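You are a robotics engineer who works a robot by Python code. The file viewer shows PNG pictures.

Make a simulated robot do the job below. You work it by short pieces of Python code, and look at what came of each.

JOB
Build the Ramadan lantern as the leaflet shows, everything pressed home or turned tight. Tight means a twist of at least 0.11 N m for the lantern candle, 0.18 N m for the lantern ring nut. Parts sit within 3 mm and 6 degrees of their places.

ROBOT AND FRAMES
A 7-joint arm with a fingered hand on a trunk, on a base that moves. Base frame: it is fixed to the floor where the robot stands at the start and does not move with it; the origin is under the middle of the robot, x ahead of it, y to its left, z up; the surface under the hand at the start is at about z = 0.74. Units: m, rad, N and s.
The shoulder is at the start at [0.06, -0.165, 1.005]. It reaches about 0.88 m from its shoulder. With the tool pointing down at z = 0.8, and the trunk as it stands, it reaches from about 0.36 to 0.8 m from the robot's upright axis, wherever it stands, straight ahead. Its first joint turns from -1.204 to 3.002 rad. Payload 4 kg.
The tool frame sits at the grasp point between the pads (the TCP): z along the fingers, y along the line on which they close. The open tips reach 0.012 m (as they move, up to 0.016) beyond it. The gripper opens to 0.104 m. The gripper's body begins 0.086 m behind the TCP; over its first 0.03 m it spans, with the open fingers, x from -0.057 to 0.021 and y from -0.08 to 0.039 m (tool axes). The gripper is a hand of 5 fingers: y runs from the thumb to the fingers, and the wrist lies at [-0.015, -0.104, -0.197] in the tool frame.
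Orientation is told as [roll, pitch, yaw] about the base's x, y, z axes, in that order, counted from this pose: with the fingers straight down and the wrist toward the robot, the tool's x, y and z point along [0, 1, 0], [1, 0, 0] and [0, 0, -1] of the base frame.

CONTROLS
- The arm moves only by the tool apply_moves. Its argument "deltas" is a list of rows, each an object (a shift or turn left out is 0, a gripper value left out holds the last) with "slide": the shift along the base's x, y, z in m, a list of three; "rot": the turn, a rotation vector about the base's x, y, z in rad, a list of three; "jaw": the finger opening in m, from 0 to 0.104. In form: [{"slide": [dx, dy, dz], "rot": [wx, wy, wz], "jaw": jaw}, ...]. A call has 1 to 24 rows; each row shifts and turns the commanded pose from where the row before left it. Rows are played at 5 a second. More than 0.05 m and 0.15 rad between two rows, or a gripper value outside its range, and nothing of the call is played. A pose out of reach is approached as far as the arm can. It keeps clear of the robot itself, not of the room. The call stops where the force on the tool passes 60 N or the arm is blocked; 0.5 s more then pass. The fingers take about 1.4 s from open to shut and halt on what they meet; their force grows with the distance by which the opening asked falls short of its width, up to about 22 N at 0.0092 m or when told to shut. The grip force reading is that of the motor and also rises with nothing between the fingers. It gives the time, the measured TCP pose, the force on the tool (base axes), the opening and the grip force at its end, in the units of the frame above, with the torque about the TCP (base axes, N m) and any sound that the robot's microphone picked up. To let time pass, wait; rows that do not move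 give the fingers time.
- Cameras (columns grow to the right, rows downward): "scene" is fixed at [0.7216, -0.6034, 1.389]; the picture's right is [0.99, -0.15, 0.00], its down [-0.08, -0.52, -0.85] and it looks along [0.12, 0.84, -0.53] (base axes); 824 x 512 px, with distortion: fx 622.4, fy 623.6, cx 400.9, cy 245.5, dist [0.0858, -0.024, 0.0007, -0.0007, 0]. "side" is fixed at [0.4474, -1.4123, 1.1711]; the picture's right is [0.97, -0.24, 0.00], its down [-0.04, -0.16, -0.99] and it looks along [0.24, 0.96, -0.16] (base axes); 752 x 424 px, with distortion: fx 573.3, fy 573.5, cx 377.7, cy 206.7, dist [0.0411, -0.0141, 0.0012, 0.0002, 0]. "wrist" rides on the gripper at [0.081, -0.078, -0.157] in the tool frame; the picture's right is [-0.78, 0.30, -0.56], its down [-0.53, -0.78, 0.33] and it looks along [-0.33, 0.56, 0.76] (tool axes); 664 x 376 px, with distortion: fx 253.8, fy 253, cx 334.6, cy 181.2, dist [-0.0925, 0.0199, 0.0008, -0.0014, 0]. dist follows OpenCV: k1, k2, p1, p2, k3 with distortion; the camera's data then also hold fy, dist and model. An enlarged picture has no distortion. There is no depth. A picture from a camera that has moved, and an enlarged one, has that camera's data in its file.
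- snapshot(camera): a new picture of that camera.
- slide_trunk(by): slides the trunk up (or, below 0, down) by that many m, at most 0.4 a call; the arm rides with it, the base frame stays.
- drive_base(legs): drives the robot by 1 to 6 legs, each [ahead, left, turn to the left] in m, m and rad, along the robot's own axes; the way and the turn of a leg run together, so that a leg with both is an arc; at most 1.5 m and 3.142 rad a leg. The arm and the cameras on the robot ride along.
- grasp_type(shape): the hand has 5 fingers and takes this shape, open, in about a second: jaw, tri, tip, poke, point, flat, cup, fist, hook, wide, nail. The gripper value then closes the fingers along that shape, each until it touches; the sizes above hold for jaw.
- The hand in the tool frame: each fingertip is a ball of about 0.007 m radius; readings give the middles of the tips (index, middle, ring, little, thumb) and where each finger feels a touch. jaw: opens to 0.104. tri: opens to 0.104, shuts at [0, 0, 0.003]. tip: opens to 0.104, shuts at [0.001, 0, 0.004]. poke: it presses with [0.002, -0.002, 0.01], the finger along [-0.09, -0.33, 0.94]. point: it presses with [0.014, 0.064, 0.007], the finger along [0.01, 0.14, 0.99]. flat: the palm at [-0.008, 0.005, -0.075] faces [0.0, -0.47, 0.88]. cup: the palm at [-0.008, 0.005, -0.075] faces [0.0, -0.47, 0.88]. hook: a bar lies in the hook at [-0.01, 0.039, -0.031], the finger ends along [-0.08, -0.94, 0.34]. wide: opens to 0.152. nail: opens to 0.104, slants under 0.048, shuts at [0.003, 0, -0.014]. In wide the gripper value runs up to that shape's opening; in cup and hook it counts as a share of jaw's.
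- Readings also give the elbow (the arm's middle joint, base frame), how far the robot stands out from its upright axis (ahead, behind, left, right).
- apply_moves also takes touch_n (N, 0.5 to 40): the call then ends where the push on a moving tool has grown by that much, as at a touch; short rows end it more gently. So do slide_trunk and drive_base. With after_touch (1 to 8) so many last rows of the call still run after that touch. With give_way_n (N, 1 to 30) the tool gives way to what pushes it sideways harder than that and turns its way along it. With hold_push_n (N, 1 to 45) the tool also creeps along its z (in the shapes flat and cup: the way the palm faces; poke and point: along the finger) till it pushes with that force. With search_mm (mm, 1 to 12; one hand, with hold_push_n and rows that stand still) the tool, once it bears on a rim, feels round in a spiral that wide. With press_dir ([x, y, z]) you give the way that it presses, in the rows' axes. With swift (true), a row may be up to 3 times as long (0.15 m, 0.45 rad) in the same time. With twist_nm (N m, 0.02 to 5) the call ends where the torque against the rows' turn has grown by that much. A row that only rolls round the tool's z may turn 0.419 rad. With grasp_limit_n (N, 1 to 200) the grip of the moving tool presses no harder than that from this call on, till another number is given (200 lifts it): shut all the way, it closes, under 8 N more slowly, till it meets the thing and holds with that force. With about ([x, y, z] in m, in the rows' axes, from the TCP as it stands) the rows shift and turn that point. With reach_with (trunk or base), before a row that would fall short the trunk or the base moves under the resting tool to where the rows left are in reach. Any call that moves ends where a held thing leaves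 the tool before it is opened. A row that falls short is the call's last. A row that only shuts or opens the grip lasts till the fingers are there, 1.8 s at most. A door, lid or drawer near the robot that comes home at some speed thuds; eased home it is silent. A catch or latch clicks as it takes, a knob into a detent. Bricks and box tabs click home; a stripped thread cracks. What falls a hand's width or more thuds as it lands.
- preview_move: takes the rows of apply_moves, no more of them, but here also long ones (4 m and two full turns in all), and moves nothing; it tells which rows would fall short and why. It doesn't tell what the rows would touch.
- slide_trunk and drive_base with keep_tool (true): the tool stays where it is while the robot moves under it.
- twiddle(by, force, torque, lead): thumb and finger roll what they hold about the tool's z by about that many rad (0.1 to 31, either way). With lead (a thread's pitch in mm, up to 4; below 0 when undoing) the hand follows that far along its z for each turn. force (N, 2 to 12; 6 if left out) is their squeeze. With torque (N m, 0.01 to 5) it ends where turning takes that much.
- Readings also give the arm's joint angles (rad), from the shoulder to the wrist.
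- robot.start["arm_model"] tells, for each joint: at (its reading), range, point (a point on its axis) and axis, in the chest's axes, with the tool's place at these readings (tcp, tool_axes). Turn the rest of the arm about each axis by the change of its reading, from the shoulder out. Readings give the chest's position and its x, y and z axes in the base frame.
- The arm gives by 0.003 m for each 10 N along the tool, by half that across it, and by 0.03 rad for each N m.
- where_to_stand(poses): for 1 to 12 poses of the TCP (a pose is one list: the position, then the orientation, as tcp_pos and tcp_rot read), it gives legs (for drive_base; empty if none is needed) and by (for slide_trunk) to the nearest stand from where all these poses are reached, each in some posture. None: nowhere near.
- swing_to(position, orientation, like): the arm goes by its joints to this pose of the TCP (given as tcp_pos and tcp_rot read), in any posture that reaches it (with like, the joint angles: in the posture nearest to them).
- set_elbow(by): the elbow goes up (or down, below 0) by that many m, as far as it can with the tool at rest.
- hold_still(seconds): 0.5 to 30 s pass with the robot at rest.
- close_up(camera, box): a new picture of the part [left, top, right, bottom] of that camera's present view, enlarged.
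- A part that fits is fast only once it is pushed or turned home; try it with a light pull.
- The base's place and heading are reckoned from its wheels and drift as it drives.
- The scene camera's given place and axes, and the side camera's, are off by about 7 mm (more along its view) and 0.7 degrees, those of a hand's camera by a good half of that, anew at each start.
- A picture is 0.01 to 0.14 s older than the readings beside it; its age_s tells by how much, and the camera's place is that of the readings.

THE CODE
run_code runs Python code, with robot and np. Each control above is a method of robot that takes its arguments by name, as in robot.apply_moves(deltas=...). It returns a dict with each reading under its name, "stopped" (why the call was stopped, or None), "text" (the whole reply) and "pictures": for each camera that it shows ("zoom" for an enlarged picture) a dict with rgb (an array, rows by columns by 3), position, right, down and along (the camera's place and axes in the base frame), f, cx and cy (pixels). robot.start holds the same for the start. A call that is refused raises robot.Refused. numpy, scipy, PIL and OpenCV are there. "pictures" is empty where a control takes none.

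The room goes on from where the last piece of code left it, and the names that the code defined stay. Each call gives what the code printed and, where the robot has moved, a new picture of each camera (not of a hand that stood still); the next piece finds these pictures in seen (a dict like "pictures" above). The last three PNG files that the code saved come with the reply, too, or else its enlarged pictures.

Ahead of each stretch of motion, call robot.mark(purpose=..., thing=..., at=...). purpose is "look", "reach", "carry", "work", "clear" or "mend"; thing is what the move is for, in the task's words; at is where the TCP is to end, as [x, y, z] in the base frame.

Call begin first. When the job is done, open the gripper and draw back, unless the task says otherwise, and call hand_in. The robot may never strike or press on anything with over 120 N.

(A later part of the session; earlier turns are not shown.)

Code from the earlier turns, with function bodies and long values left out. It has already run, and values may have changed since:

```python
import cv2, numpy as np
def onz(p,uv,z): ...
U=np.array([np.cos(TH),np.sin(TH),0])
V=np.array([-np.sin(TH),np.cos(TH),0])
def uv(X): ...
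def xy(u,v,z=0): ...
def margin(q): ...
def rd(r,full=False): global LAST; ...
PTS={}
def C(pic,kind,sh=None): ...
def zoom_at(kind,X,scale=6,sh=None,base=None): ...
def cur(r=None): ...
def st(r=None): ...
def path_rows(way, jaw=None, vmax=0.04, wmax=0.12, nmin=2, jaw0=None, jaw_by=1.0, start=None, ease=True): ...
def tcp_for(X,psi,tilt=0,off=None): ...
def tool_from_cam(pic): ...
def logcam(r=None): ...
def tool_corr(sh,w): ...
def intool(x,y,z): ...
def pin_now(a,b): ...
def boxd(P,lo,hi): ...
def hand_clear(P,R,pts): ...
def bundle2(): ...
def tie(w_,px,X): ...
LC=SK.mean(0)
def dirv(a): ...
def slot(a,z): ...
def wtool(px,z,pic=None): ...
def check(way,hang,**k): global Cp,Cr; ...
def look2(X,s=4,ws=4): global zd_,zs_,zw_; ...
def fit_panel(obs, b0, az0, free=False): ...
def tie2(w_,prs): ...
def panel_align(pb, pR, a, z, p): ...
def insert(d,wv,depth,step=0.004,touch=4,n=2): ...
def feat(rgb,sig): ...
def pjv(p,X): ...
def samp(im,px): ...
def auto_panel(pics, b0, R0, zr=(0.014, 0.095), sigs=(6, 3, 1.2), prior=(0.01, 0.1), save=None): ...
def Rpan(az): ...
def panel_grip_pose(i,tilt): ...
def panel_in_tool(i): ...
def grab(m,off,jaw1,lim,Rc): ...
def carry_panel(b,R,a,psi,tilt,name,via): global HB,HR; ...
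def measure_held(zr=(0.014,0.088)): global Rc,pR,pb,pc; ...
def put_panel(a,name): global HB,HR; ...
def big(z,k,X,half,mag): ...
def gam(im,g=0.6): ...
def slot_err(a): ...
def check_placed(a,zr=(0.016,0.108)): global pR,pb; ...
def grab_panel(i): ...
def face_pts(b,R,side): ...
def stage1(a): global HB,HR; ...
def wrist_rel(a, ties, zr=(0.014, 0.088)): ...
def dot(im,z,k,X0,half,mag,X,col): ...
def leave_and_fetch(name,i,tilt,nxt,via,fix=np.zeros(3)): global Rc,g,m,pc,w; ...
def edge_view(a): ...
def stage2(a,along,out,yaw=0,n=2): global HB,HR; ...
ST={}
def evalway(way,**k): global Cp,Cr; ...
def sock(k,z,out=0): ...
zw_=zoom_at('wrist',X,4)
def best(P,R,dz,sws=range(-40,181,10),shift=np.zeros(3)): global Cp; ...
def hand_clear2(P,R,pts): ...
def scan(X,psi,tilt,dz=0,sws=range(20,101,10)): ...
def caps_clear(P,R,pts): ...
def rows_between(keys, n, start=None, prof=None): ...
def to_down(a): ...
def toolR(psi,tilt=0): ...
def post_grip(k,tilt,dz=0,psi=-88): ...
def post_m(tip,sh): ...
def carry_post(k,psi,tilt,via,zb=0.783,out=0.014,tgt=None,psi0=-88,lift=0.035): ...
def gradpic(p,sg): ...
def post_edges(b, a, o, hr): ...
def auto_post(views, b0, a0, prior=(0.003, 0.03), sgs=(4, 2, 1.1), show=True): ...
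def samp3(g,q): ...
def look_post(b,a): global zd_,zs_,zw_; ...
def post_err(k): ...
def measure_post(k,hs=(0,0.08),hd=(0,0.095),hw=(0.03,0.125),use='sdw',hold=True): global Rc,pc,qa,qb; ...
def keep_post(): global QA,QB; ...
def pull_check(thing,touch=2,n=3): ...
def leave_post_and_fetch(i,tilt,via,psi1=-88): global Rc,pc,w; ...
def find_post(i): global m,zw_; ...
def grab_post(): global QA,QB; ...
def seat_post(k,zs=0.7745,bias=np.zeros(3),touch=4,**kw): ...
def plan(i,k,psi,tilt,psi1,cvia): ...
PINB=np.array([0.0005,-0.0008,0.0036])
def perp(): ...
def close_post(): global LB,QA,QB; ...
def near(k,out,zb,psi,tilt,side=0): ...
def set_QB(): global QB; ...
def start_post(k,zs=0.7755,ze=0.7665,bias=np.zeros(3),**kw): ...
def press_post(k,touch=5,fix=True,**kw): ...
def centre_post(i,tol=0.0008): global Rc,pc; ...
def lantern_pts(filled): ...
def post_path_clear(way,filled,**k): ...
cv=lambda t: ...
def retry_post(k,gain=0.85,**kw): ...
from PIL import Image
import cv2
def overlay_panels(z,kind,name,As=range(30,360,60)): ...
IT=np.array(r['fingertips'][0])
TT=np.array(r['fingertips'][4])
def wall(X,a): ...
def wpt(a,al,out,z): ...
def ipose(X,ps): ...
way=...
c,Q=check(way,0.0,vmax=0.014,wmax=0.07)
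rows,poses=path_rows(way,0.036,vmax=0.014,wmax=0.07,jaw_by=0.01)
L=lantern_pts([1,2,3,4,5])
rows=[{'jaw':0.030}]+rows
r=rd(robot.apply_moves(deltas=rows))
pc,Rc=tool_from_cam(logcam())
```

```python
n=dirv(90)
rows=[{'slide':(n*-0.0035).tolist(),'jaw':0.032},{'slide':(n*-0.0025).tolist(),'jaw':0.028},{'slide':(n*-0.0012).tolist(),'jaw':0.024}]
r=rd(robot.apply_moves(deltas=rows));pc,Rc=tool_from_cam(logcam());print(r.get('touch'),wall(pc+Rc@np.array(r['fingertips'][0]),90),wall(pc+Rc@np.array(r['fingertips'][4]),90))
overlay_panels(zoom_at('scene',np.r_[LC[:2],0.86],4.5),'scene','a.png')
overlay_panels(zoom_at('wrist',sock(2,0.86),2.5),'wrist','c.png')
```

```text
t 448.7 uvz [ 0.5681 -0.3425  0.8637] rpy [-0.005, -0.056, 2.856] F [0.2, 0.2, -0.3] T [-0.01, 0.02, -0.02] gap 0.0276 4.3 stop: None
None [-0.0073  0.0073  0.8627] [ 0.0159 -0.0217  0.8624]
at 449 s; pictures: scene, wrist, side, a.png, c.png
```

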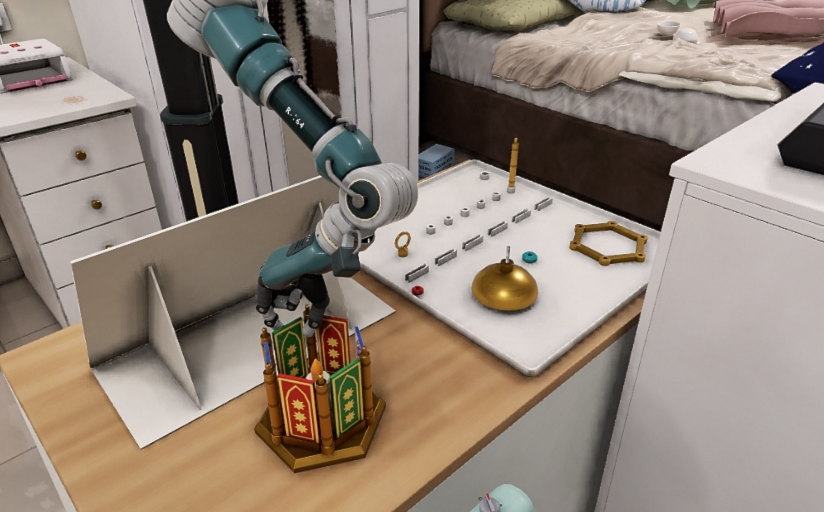

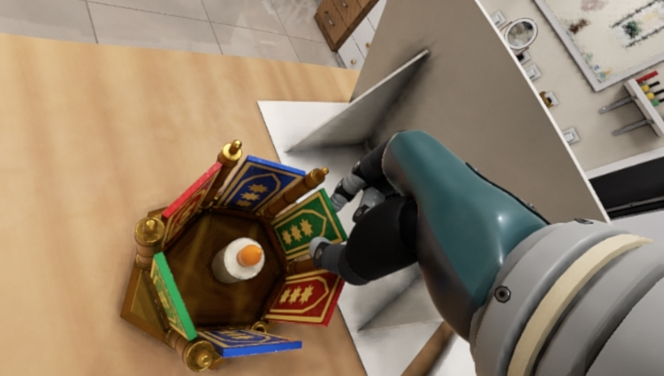

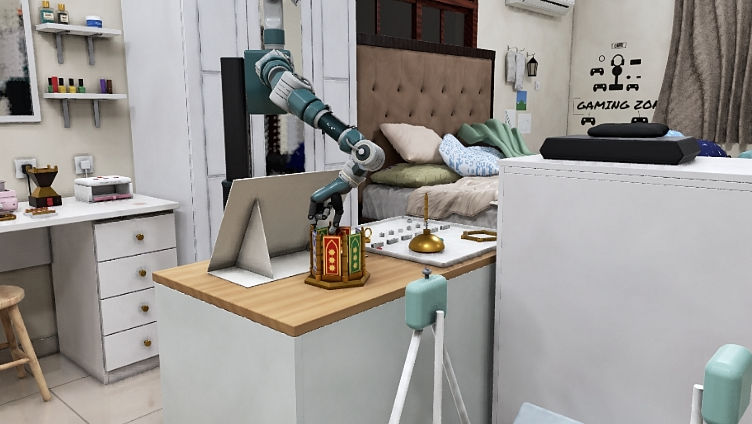

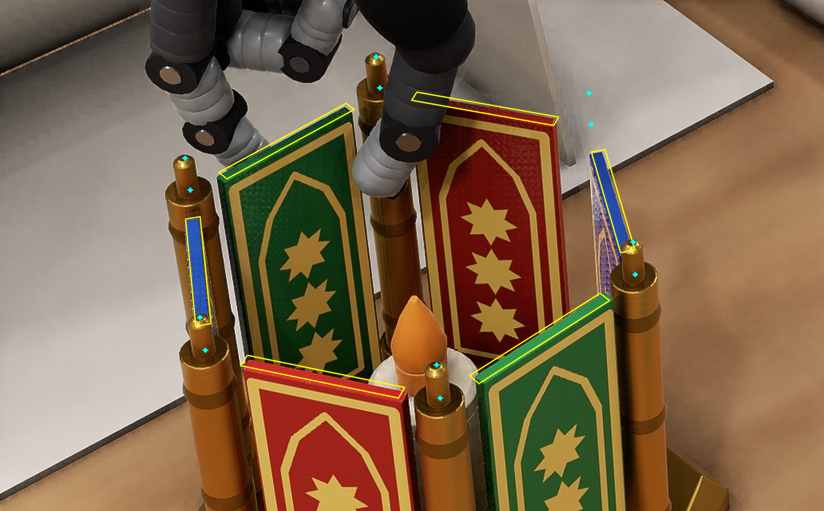

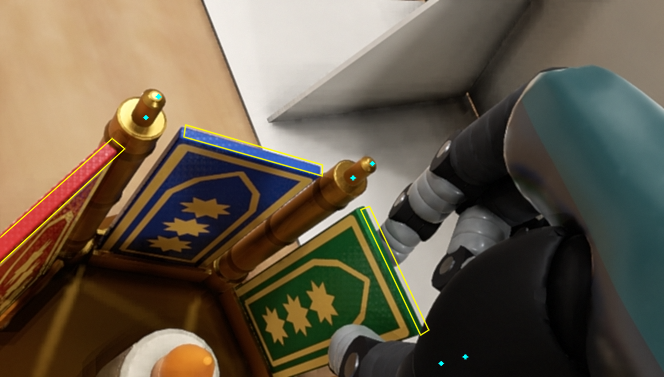

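```python
def lantern_pts(filled):
    P=[]
    for a in range(30,360,60):
        for s in np.linspace(-0.0222,0.0222,9):
            for z in np.linspace(0.77,0.8695,21):
                for t in(-0.002,0.002): P.append(slot(a,z)+dirv(a-90)*s+dirv(a)*t)
    for k in filled:
        for z in np.linspace(0.77,0.882,20):
            for b in range(0,360,45): P.append(sock(k,z)+dirv(b)*(0.0065 if z<0.871 else 0.003))
    return np.array(P)
LPTS=lantern_pts([1,2,3,4,5])
p,R=cur();psi1=-100;g=post_grip(6,0,0.001,psi1)
via=[(xy(0.67,-0.37,0.94),-200,0),(xy(0.90,-0.35,0.945),-150,0),(xy(1.19,-0.22,0.925),-105,0)]
way=[(p+[0,0,0.012]+dirv(90)*0.002,-231,0),(p+[0,0,0.042]+dirv(90)*0.002,-229,0)]+via+[(g+[0,0,0.045],psi1,0),(g,psi1,0)]
c,Q=check(way,0.01,vmax=0.045,wmax=0.14);print(Q[::4].round(2))
```

```text
rows 23 min clear 0.005 at row 0 min margin 0.18 err 0.0000 max dq 0.17 end sw 104 [ 1.02  0.28 -1.52  1.26  0.47 -1.65  2.06]
[[ 0.65  1.34 -1.22  0.8   1.5  -1.67  2.69]
 [ 0.8   1.39 -1.19  1.22  1.2  -1.77  2.6 ]
 [ 0.89  1.26 -1.21  1.49  0.94 -1.81  2.44]
 [ 0.99  1.03 -1.29  1.65  0.73 -1.83  2.26]
 [ 1.06  0.72 -1.4   1.63  0.58 -1.8   2.1 ]
 [ 1.08  0.33 -1.48  1.38  0.51 -1.75  2.04]]
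at 449 s; pictures: none, as the robot has not moved
```

```python
robot.mark(purpose='reach',thing='post',at=g.tolist())
rows,poses=path_rows(way,0.032,vmax=0.045,wmax=0.14,jaw_by=0.001)
r=rd(robot.apply_moves(deltas=[{'jaw':0.032,'slide':(dirv(90)*0.0).tolist()}]+rows));st();w=logcam();pc,Rc=tool_from_cam(w)
find_post(6)
Image.fromarray(zw_['rgb']).save('c.png')
overlay_panels(zoom_at('scene',np.r_[LC[:2],0.86],4.5),'scene','a.png')
```

```text
t 455.0 uvz [ 1.2607 -0.1699  0.8557] rpy [0.006, -0.05, -1.155] F [-0.4, -0.3, -0.9] T [0.03, -0.01, 0.01] gap 0.0323 0.1 stop: None
   psi -100.4 sw 107 q [ 0.983  0.288 -1.457  1.274  0.412 -1.658  2.04 ] elbow [ 0.9585 -0.1094  1.1289] chest z 1.3102 leaflet el 0.424
foot [ 1.2583 -0.17    0.7482] shoulder [ 1.2583 -0.1699  0.8606] lean 0.0 match [0.72] wrist off [-0. -0. -0.]
m [-0.0024 -0.0014  0.0036] by pose [-0.0025 -0.0023  0.0037]
at 455 s; pictures: scene, wrist, side, c.png, a.png
```

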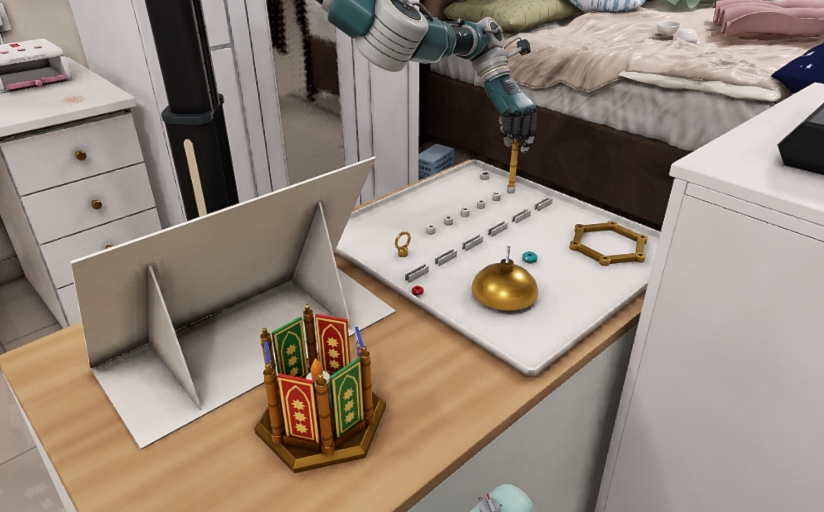

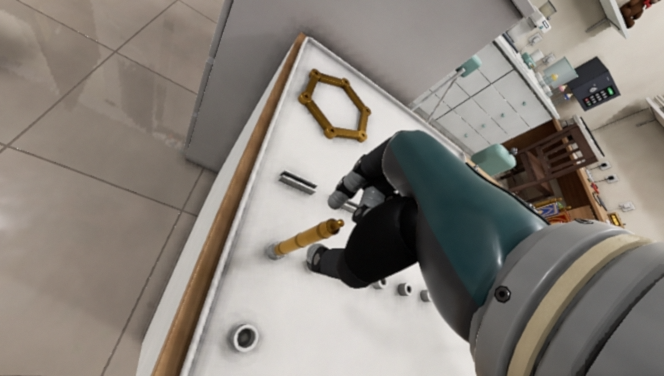

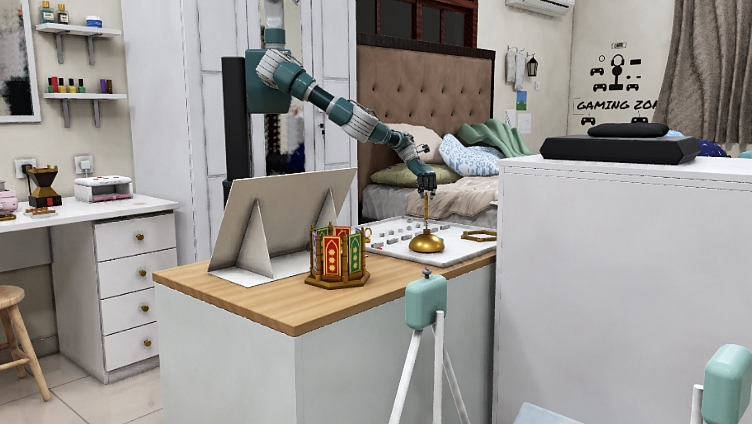

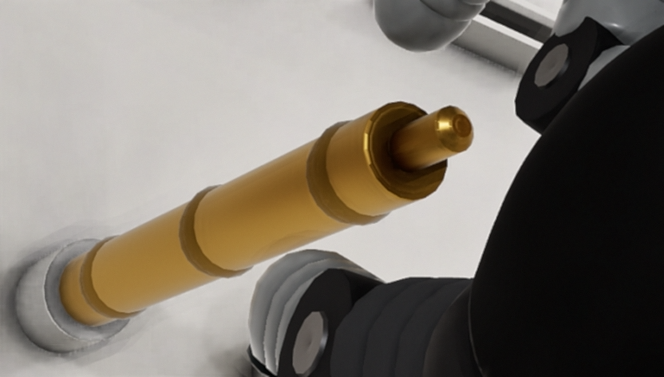

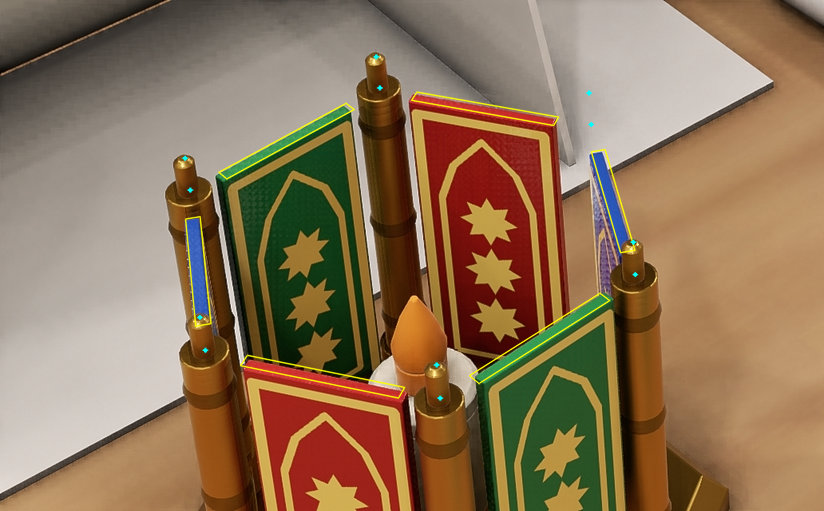

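```python
HC=np.mean([PTS['H'+c] for c in 'abcdef'],axis=0)
ST['ring_w6']=zoom_at('wrist',HC,3.5);Image.fromarray(ST['ring_w6']['rgb']).save('a.png')
ok=centre_post(6);print(ok)
Image.fromarray(zw_['rgb']).save('c.png')
```

```text
off mm: side -2.9 across -0.6 down 0.0
t 455.7 uvz [ 1.2565 -0.1698  0.8563] rpy [0.006, -0.05, -1.157] F [0.1, 0.0, -0.1] T [-0.02, -0.08, 0.01] gap 0.0245 2.5 stop: None
foot [ 1.2585 -0.1681  0.7464] shoulder [ 1.2588 -0.1678  0.8588] lean 0.2 match [0.7] wrist off [-0. -0. -0.]
m [ 0.0017 -0.002   0.0044] by pose [ 0.0016 -0.0007  0.0028]
off mm: side 1.2 across -1.2 down 0.8
t 456.2 uvz [ 1.2577 -0.1681  0.8584] rpy [0.006, -0.05, -1.157] F [0.9, -0.4, -0.3] T [-0.01, 0.02, -0.02] gap 0.0197 0.1 stop: None
foot [ 1.2585 -0.1699  0.748 ] shoulder [ 1.2584 -0.1699  0.8604] lean 0.0 match [0.7] wrist off [-0. -0. -0.]
m [ 0.0011 -0.0011  0.0051] by pose [ 0.0008 -0.002   0.0049]
off mm: side 0.6 across -0.3 down 1.5
True
at 456 s; pictures: scene, wrist, side, a.png, c.png
```

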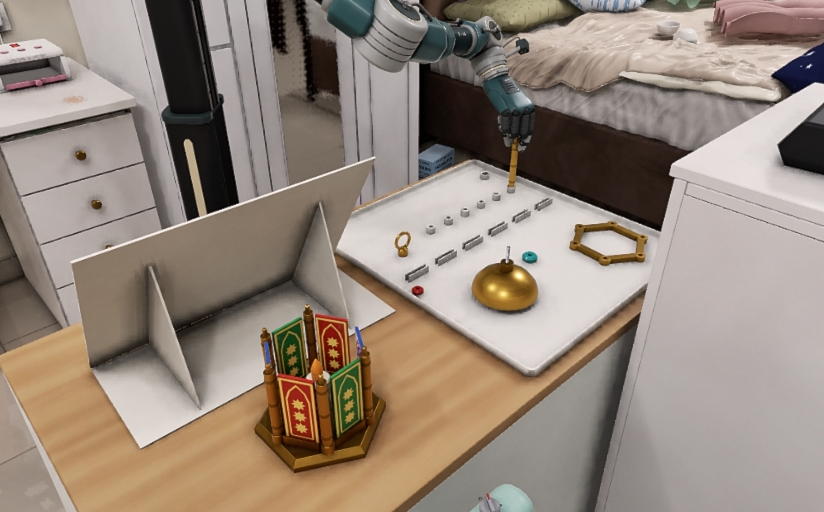

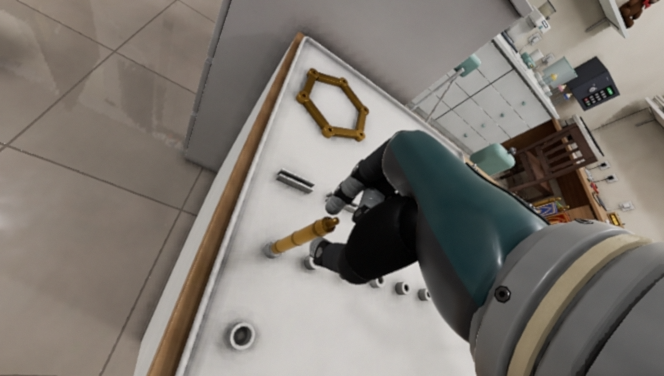

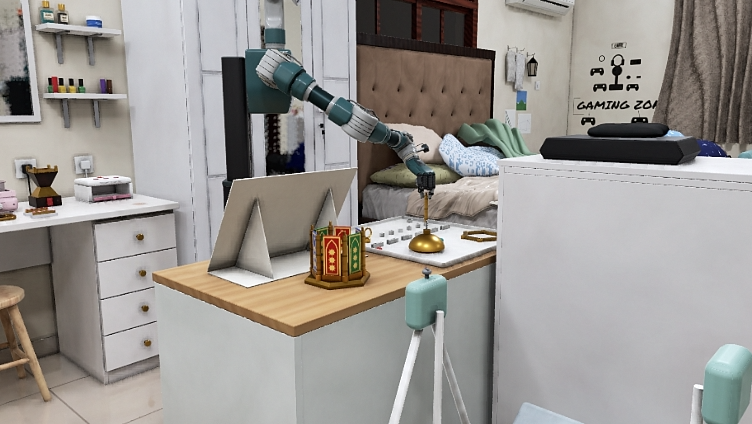

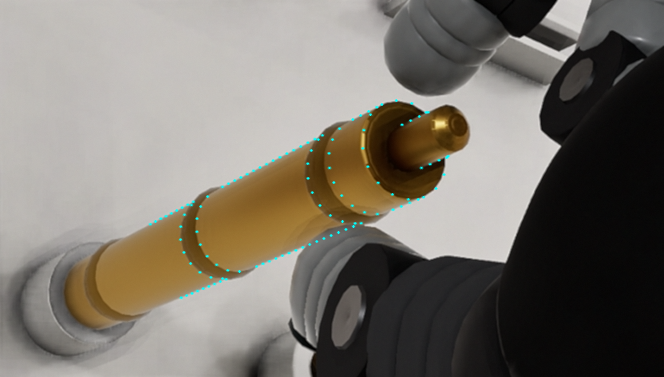

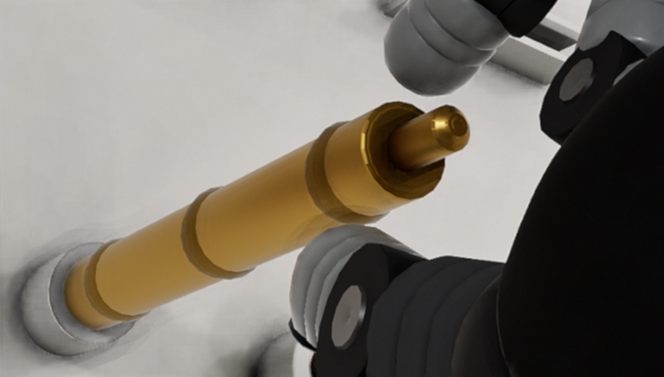

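```python
close_post();set_QB()
s=C(robot.snapshot(camera='scene')['pictures']['scene'],'scene');print(uv(onz(s,(345,315),0.741)),uv(onz(s,(395,311),0.741)))
tgt=near(0,0.006,0.783,-177,0)
viaf=lambda t:[(xy(1.21,-0.20,0.915),-104),(xy(0.96,-0.29,0.935),-140),(xy(0.78,-0.395,0.92),-168),(t+dirv(0)*0.04+[0,0,0.008],-177)]
p,_=cur();way=[(p+[0,0,0.035],-100,0)]+[(x,ps,0) for x,ps in viaf(tgt)]+[(tgt,-177,0)]
c,Q=check(way,0.12,vmax=0.036,wmax=0.12)
rows,poses=path_rows(way,vmax=0.036,wmax=0.12)
for P,R in poses: print(uv(P+R@QB))
```

```text
t 457.5 uvz [ 1.2578 -0.168   0.8583] rpy [0.006, -0.05, -1.157] F [-0.1, 0.9, -0.7] T [0.03, 0.0, -0.01] gap 0.0099 7.6 stop: None
[0.001, 0.0096, 0.0035] [-0.0001, -0.013, 0.0025] [[0.0007, 0.0046, 0.0035], None, None, None, [0.0001, -0.0072, 0.0028]]
LB 0.10687063273245405
[ 0.7244 -0.2431  0.741 ] [ 0.7904 -0.2933  0.741 ]
rows 22 min clear 0.024 at row 21 min margin 0.08 err 0.0000 max dq 0.09 end sw 68 [ 0.59  1.4  -1.14  1.23  1.02 -1.44  2.3 ]
[ 1.2579 -0.1668  0.7656]
[ 1.2472 -0.1742  0.794 ]
[ 1.2192 -0.1931  0.8029]
[ 1.1887 -0.2096  0.8082]
[ 1.1566 -0.2229  0.8126]
[ 1.1237 -0.2341  0.8163]
[ 1.0902 -0.2442  0.8193]
[ 1.0567 -0.254   0.8217]
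[ 1.0233 -0.2643  0.8234]
[ 0.9903 -0.2761  0.8244]
[ 0.9582 -0.2902  0.8248]
[ 0.9278 -0.3075  0.8241]
[ 0.8987 -0.327   0.8224]
[ 0.87   -0.3472  0.8201]
[ 0.8409 -0.3665  0.817 ]
[ 0.8104 -0.3835  0.8134]
[ 0.7777 -0.3952  0.8093]
[ 0.7432 -0.3975  0.8039]
[ 0.7088 -0.395   0.7975]
[ 0.6744 -0.3931  0.7909]
[ 0.6468 -0.3932  0.7855]
[ 0.6348 -0.3933  0.783 ]
at 458 s; pictures: scene, wrist, side
```

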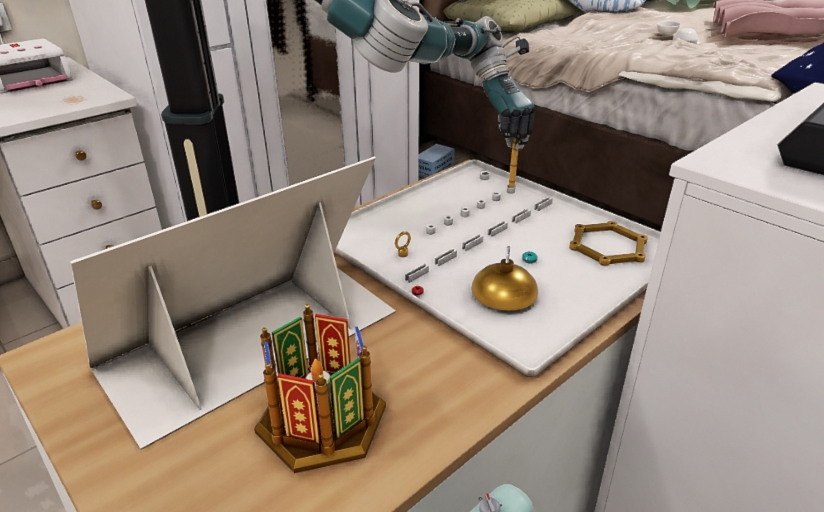

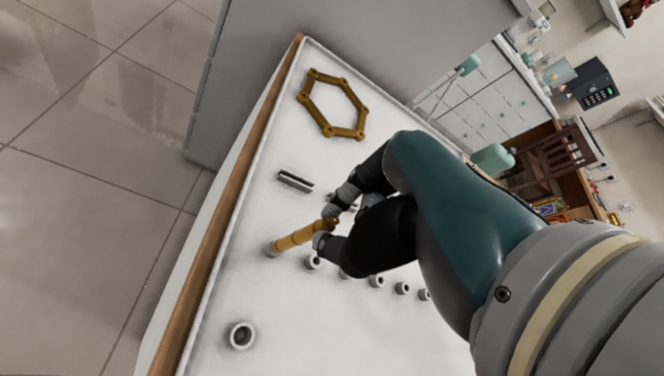

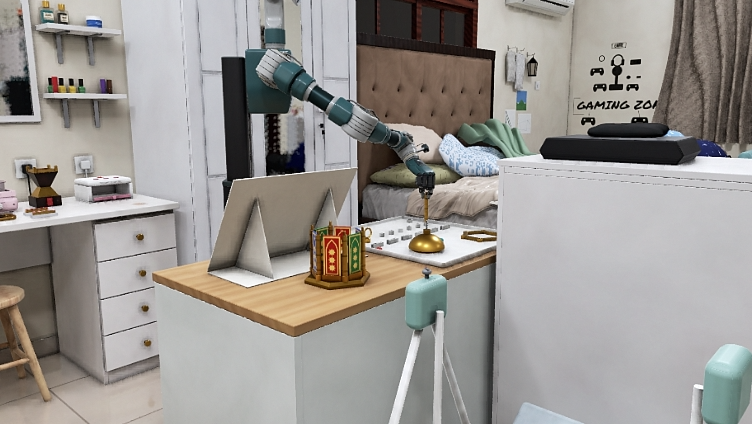

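```python
viaf=lambda t:[(xy(1.21,-0.205,0.915),-104),(xy(0.96,-0.305,0.922),-140),(xy(0.78,-0.395,0.912),-168),(t+dirv(0)*0.04+[0,0,0.008],-177)]
way=[(p+[0,0,0.042],-100,0)]+[(x,ps,0) for x,ps in viaf(tgt)]+[(tgt,-177,0)]
post_path_clear(way,[1,2,3,4,5],vmax=0.036,wmax=0.12)
carry_post(0,-177,0,viaf,tgt=tgt,psi0=-100,lift=0.042)
measure_post(0)
```

```text
post clearance 0.0077 at [ 0.6348 -0.3933  0.783 ]
rows 22 min clear 0.024 at row 21 min margin 0.14 err 0.0000 max dq 0.08 end sw 68 [ 0.59  1.4  -1.14  1.23  1.03 -1.44  2.31]
t 462.4 uvz [ 0.6333 -0.3937  0.8925] rpy [0.0, -0.053, -2.488] F [-0.2, 0.8, 0.0] T [0.03, 0.0, 0.02] gap 0.0087 7.3 stop: None
   psi -176.8 sw 67 q [ 0.56   1.415 -1.11   1.253  1.014 -1.445  2.316] elbow [ 0.6152 -0.1285  1.2567] chest z 1.3099 leaflet hand 0.111
   miss mm [-0.5  0.  -0.7]
[[0.0009, 0.0056, 0.004], None, None, None, [-0.0002, -0.0076, 0.0024]]
predicted [ 0.6344 -0.3946  0.783 ]
foot [ 0.6344 -0.3952  0.7815] shoulder [ 0.6329 -0.3951  0.8939] lean 0.8 match [0.43, 0.5, 0.58] wrist off [ 0.2 -0.3 -0.2]
foot out 5.6 ccw -1.8 z 0.7815 | top out 4.0 ccw -1.7
at 462 s; pictures: scene, wrist, side, a.png, b.png, c.png
```

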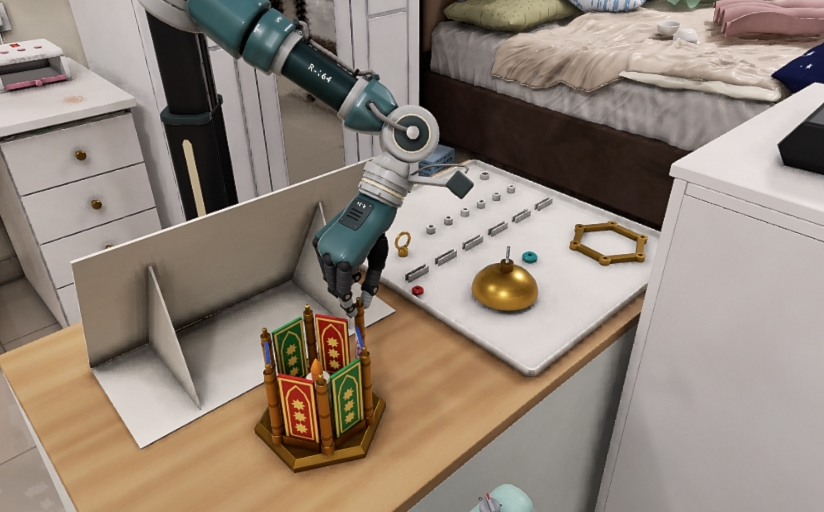

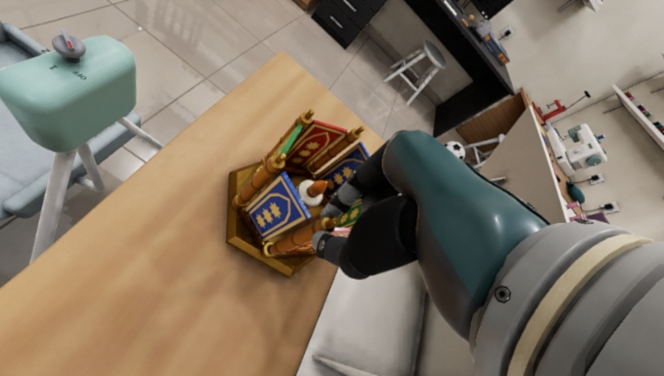

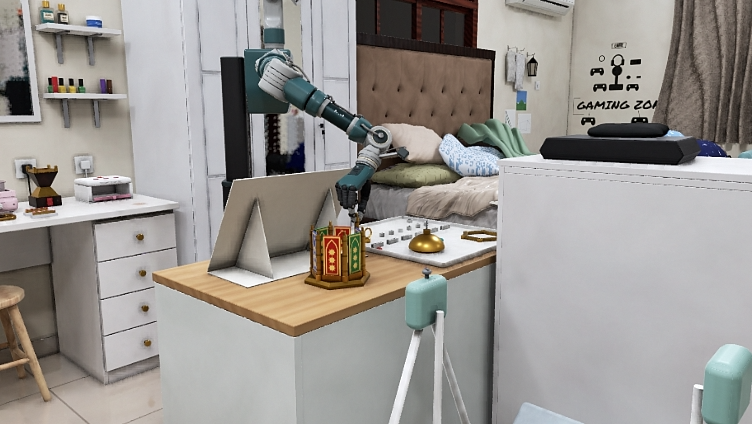

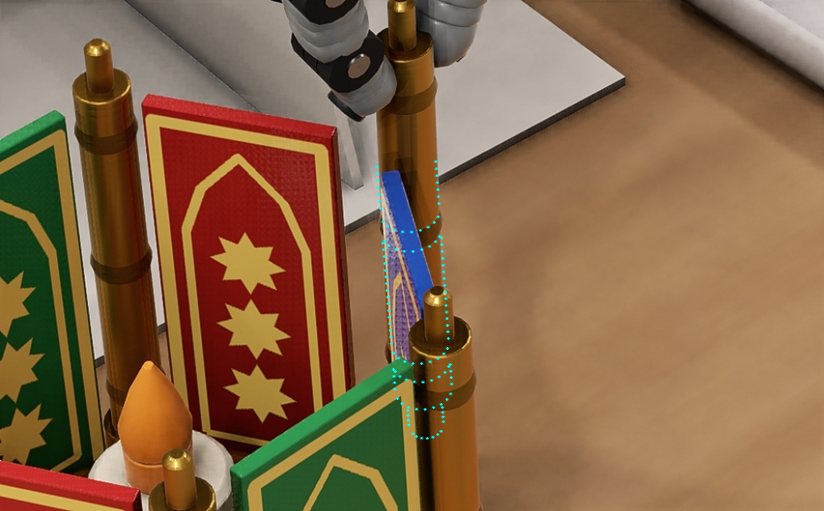

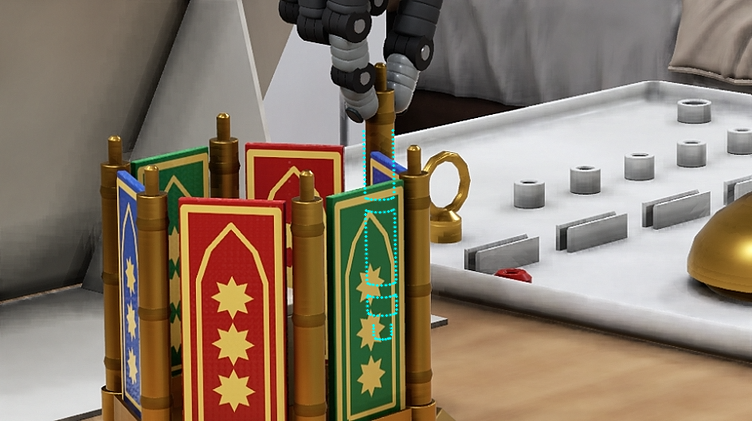

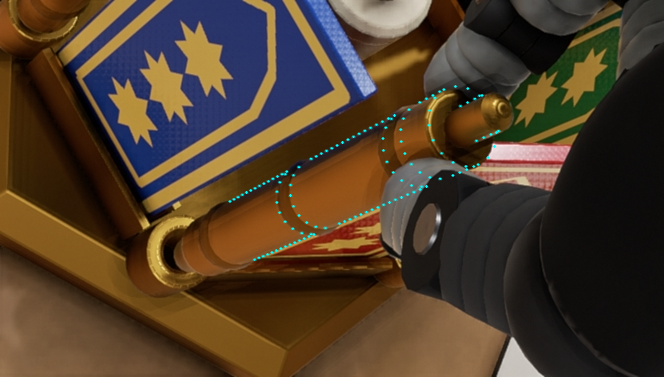

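```python
MK=dict(hs=(0.078,0.125),hd=(0.088,0.125),hw=(0.008,0.125))
measure_post(0,**MK)
z=zoom_at('wrist',sock(0,0.775),6);c=C(z,'wrist');im=np.ascontiguousarray(z['rgb'].copy())
for rr in(0.0045,0.0085):
    for q in pjv(c,np.array([sock(0,0.7707)+dirv(b)*rr for b in range(0,360,15)])): cv2.circle(im,tuple(np.round(q*16).astype(int)),16,(0,255,255),-1,cv2.LINE_AA,4)
Image.fromarray(im).save('b.png')
```

```text
predicted [ 0.6344 -0.3946  0.783 ]
foot [ 0.6332 -0.3947  0.7815] shoulder [ 0.6337 -0.3959  0.8939] lean 0.7 match [0.6, 0.63, 0.59] wrist off [ 0.1  0.1 -0.4]
foot out 4.4 ccw -1.3 z 0.7815 | top out 4.9 ccw -2.5
at 462 s; pictures: a.png, c.png, b.png
```

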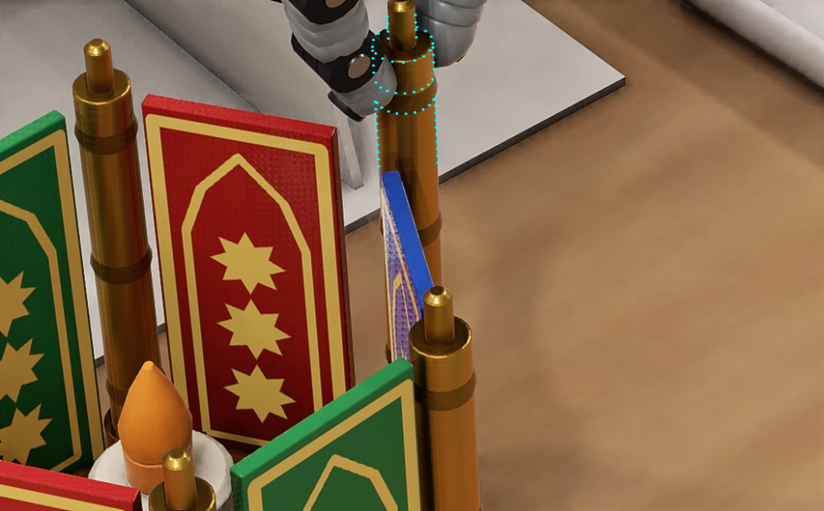

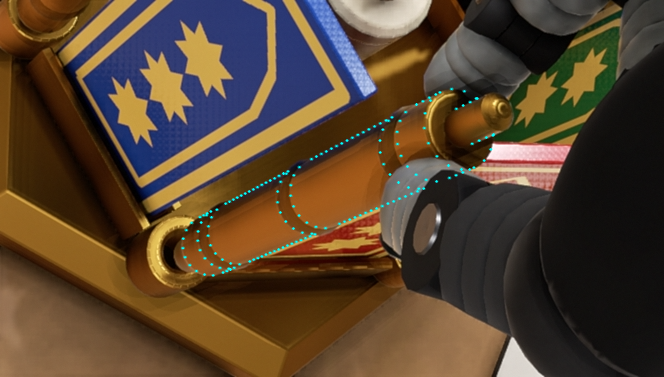

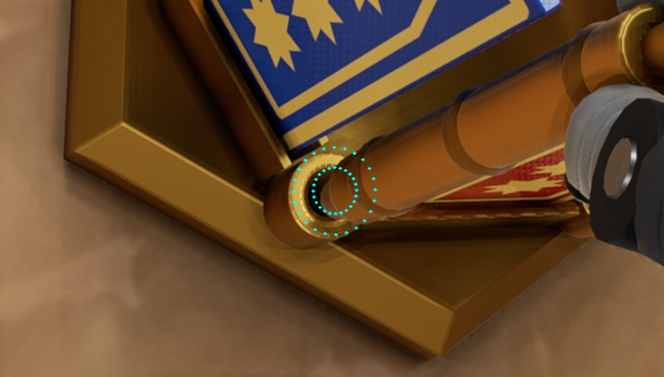

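```python
robot.mark(purpose='carry',thing='post',at=tcp_for(sock(0,0.864),-177,0,PINB).tolist())
start_post(0,bias=(U-V)*0.0003,**MK)
```

```text
[-0.0046  0.0022 -0.006 ] [-0.3678 -0.5523  0.    ]
t 464.1 uvz [ 0.6284 -0.3914  0.8791] rpy [0.004, -0.049, -2.486] F [0.5, 0.5, -1.0] T [0.01, 0.04, -0.03] gap 0.0087 7.4 stop: None
[] [[0.0011, 0.0047, 0.0036], None, None, None, [0.0004, -0.008, 0.0026]]
predicted [ 0.6272 -0.3917  0.7673]
foot [ 0.6271 -0.3922  0.7669] shoulder [ 0.6267 -0.392   0.8793] lean 0.3 match [0.41, 0.5, 0.56] wrist off [ 0.6  0.  -0. ]
foot out -1.7 ccw 1.2 z 0.7669 | top out -2.1 ccw 1.3
at 464 s; pictures: scene, wrist, side, a.png, b.png, c.png
```

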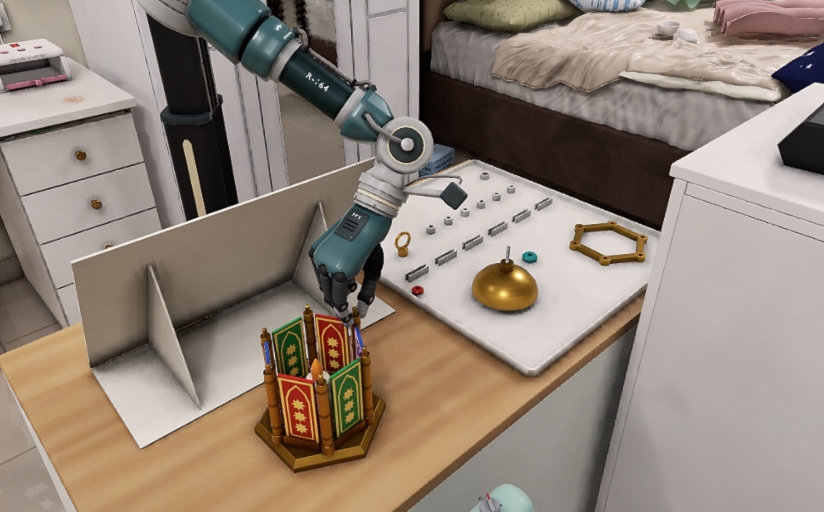

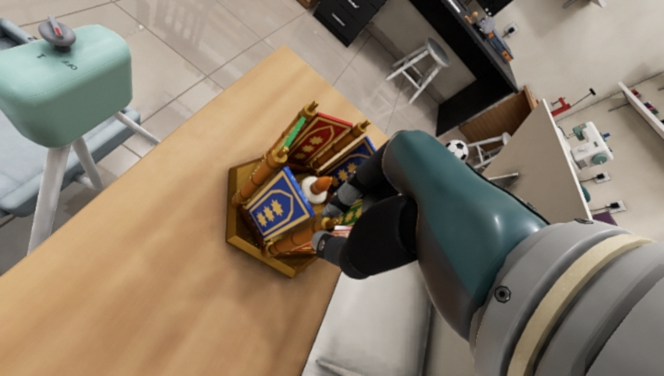

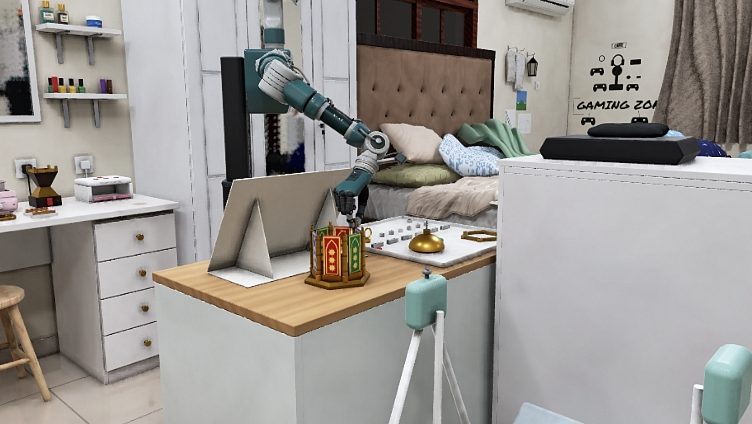

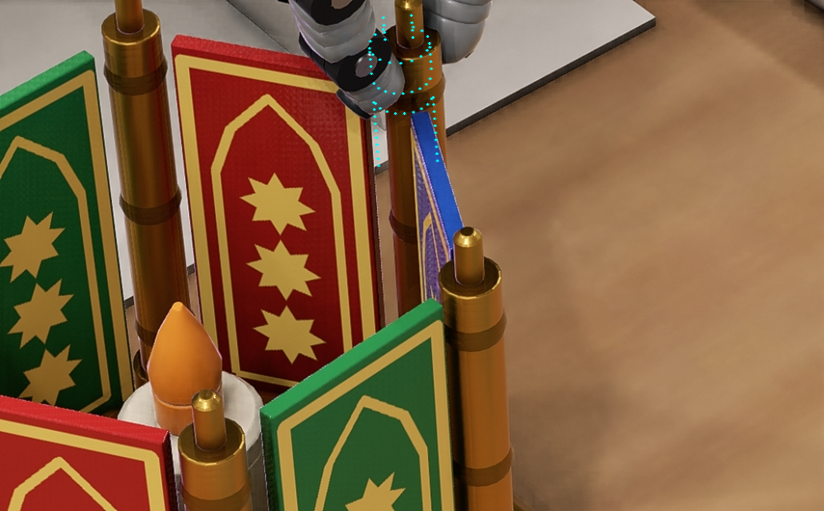

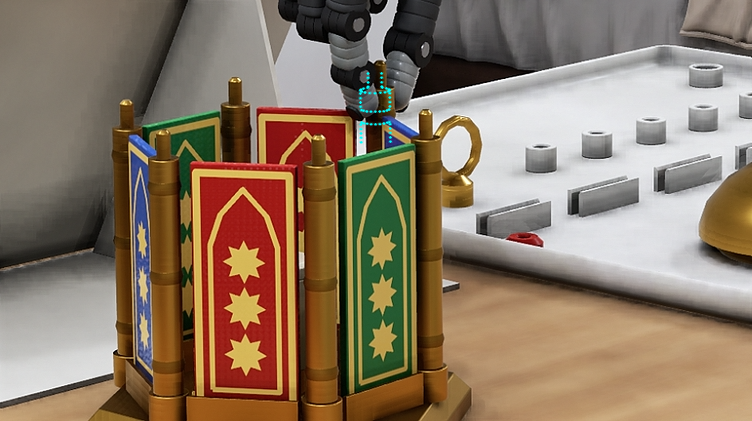

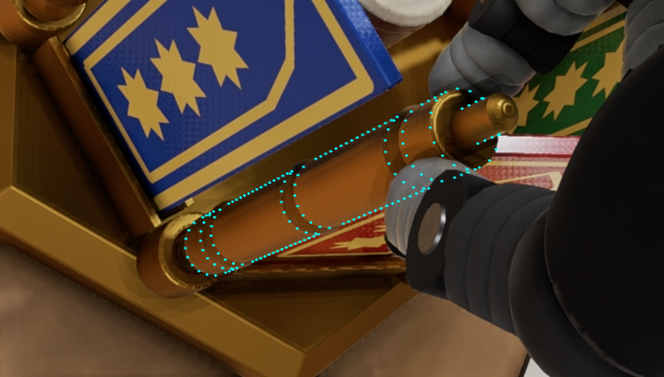

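```python
h=press_post(0,fix=False,**MK)
```

```text
t 466.1 uvz [ 0.6272 -0.3918  0.8679] rpy [0.004, -0.049, -2.486] F [-0.2, 0.9, 0.2] T [0.0, -0.01, -0.03] gap 0.0088 7.1 stop: stopped in row 8: the force on the tool changed by as much as was asked; the commanded pose now lies on the row's line, as far along as the tool got
['heard: snap'] [[0.0012, 0.0046, 0.0033], None, None, None, [-0.0005, -0.0089, 0.0026]]
predicted [ 0.6288 -0.3934  0.7585]
foot [ 0.6286 -0.3933  0.7576] shoulder [ 0.6282 -0.3936  0.87  ] lean 0.3 match [0.54, 0.53, 0.59] wrist off [-0.4 -0.2 -0. ]
foot out -0.2 ccw 0.0 z 0.7576 | top out -0.6 ccw -0.2
at 466 s; pictures: scene, wrist, side, a.png, b.png, c.png
```

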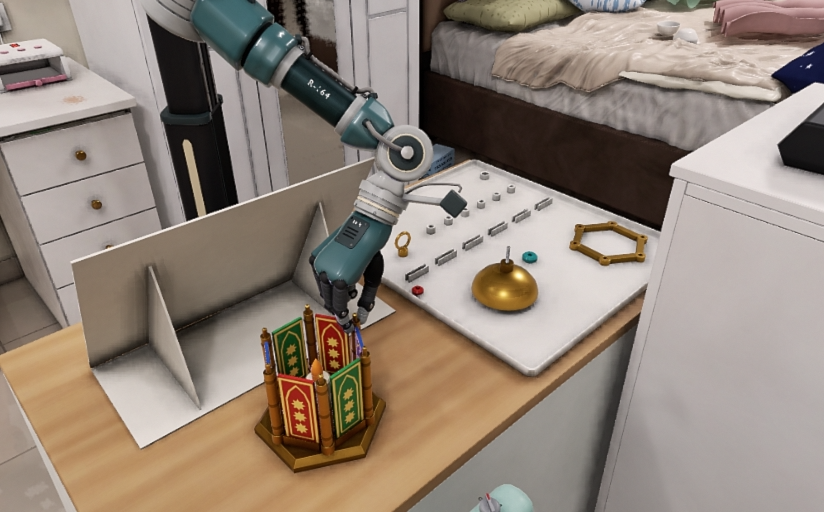

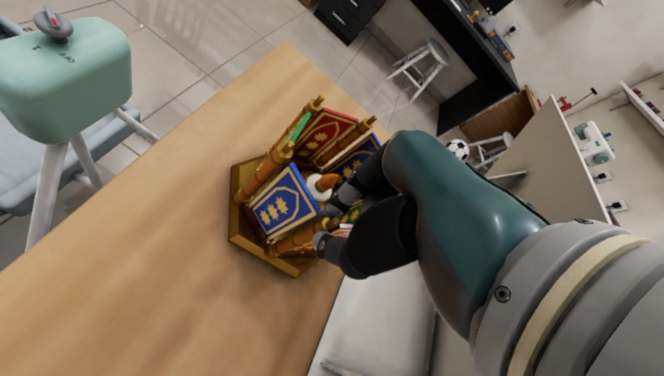

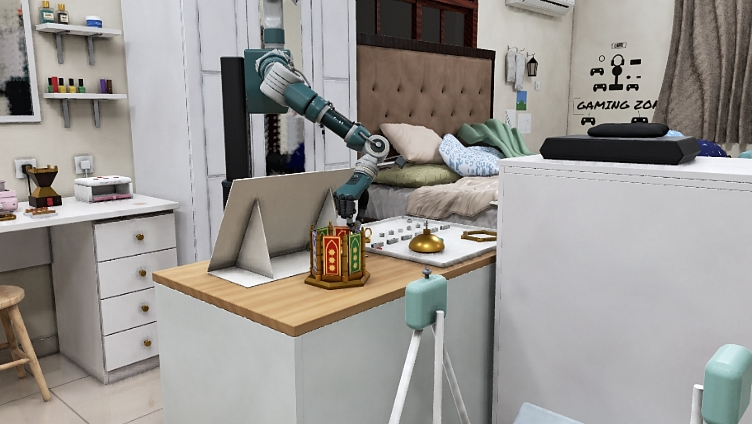

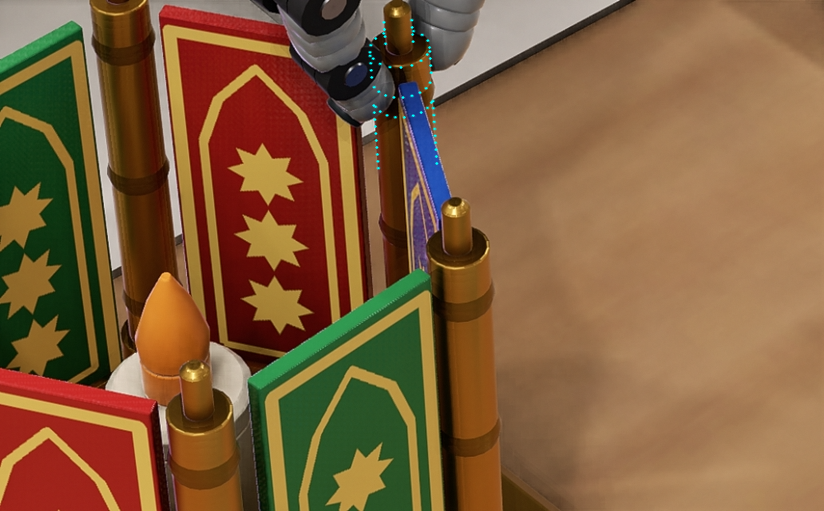

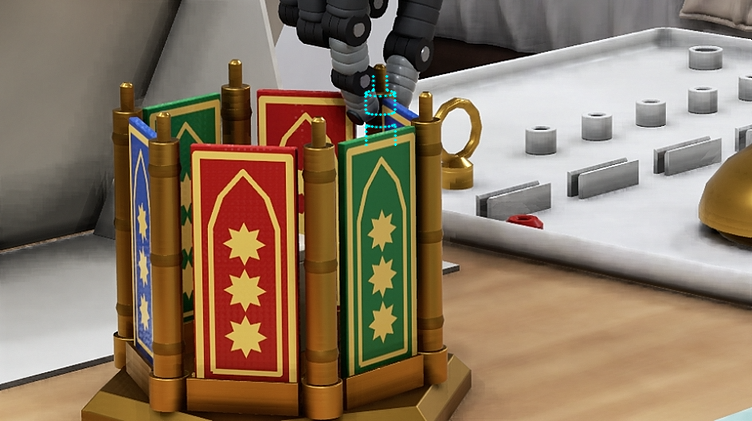

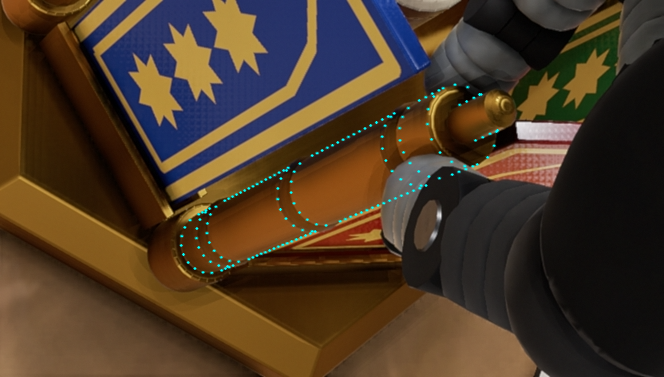

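```python
r=pull_check('post');logcam()
qb=sock(0,0.7585);qa=np.array([0,0,1.]);measure_post(0,hold=False,**MK)
overlay_panels(zoom_at('scene',np.r_[LC[:2],0.86],4.5),'scene','a.png')
Image.fromarray(ST['ring_w6']['rgb']).resize((1328,752),Image.LANCZOS).save('b.png')
z=zoom_at('scene',HC,6);ST['ring_s']=z;Image.fromarray(z['rgb']).save('c.png')
print(list(ST.keys()));print({k:uv(v) for k,v in PTS.items() if k[0]=='H'})
```

```text
t 467.2 uvz [ 0.6275 -0.3916  0.868 ] rpy [0.004, -0.049, -2.486] F [0.0, 0.6, -0.4] T [0.0, -0.02, -0.02] gap 0.0094 6.9 stop: stopped in row 3: the force on the tool changed by as much as was asked; the commanded pose now lies on the row's line, as far along as the tool got
[]
predicted [ 0.6288 -0.3934  0.7585]
foot [ 0.6294 -0.394   0.7577] shoulder [ 0.6281 -0.3936  0.8701] lean 0.7 match [0.54, 0.54, 0.57] wrist off [-0.3 -0.1  0. ]
foot out 0.6 ccw -0.7 z 0.7577 | top out -0.7 ccw -0.3
['teal', 'dome', 'nut', 'P1', 'P2', 'ring_w6', 'ring_s']
{'Ha': array([ 1.2196, -0.3672,  0.7572]), 'Hb': array([ 1.2737, -0.4047,  0.7572]), 'Hc': array([ 1.2685, -0.4707,  0.7571]), 'Hd': array([ 1.2087, -0.4989,  0.7571]), 'He': array([ 1.1544, -0.461 ,  0.7571]), 'Hf': array([ 1.16  , -0.395 ,  0.7571])}
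at 467 s; pictures: scene, wrist, side, a.png, b.png, c.png
```

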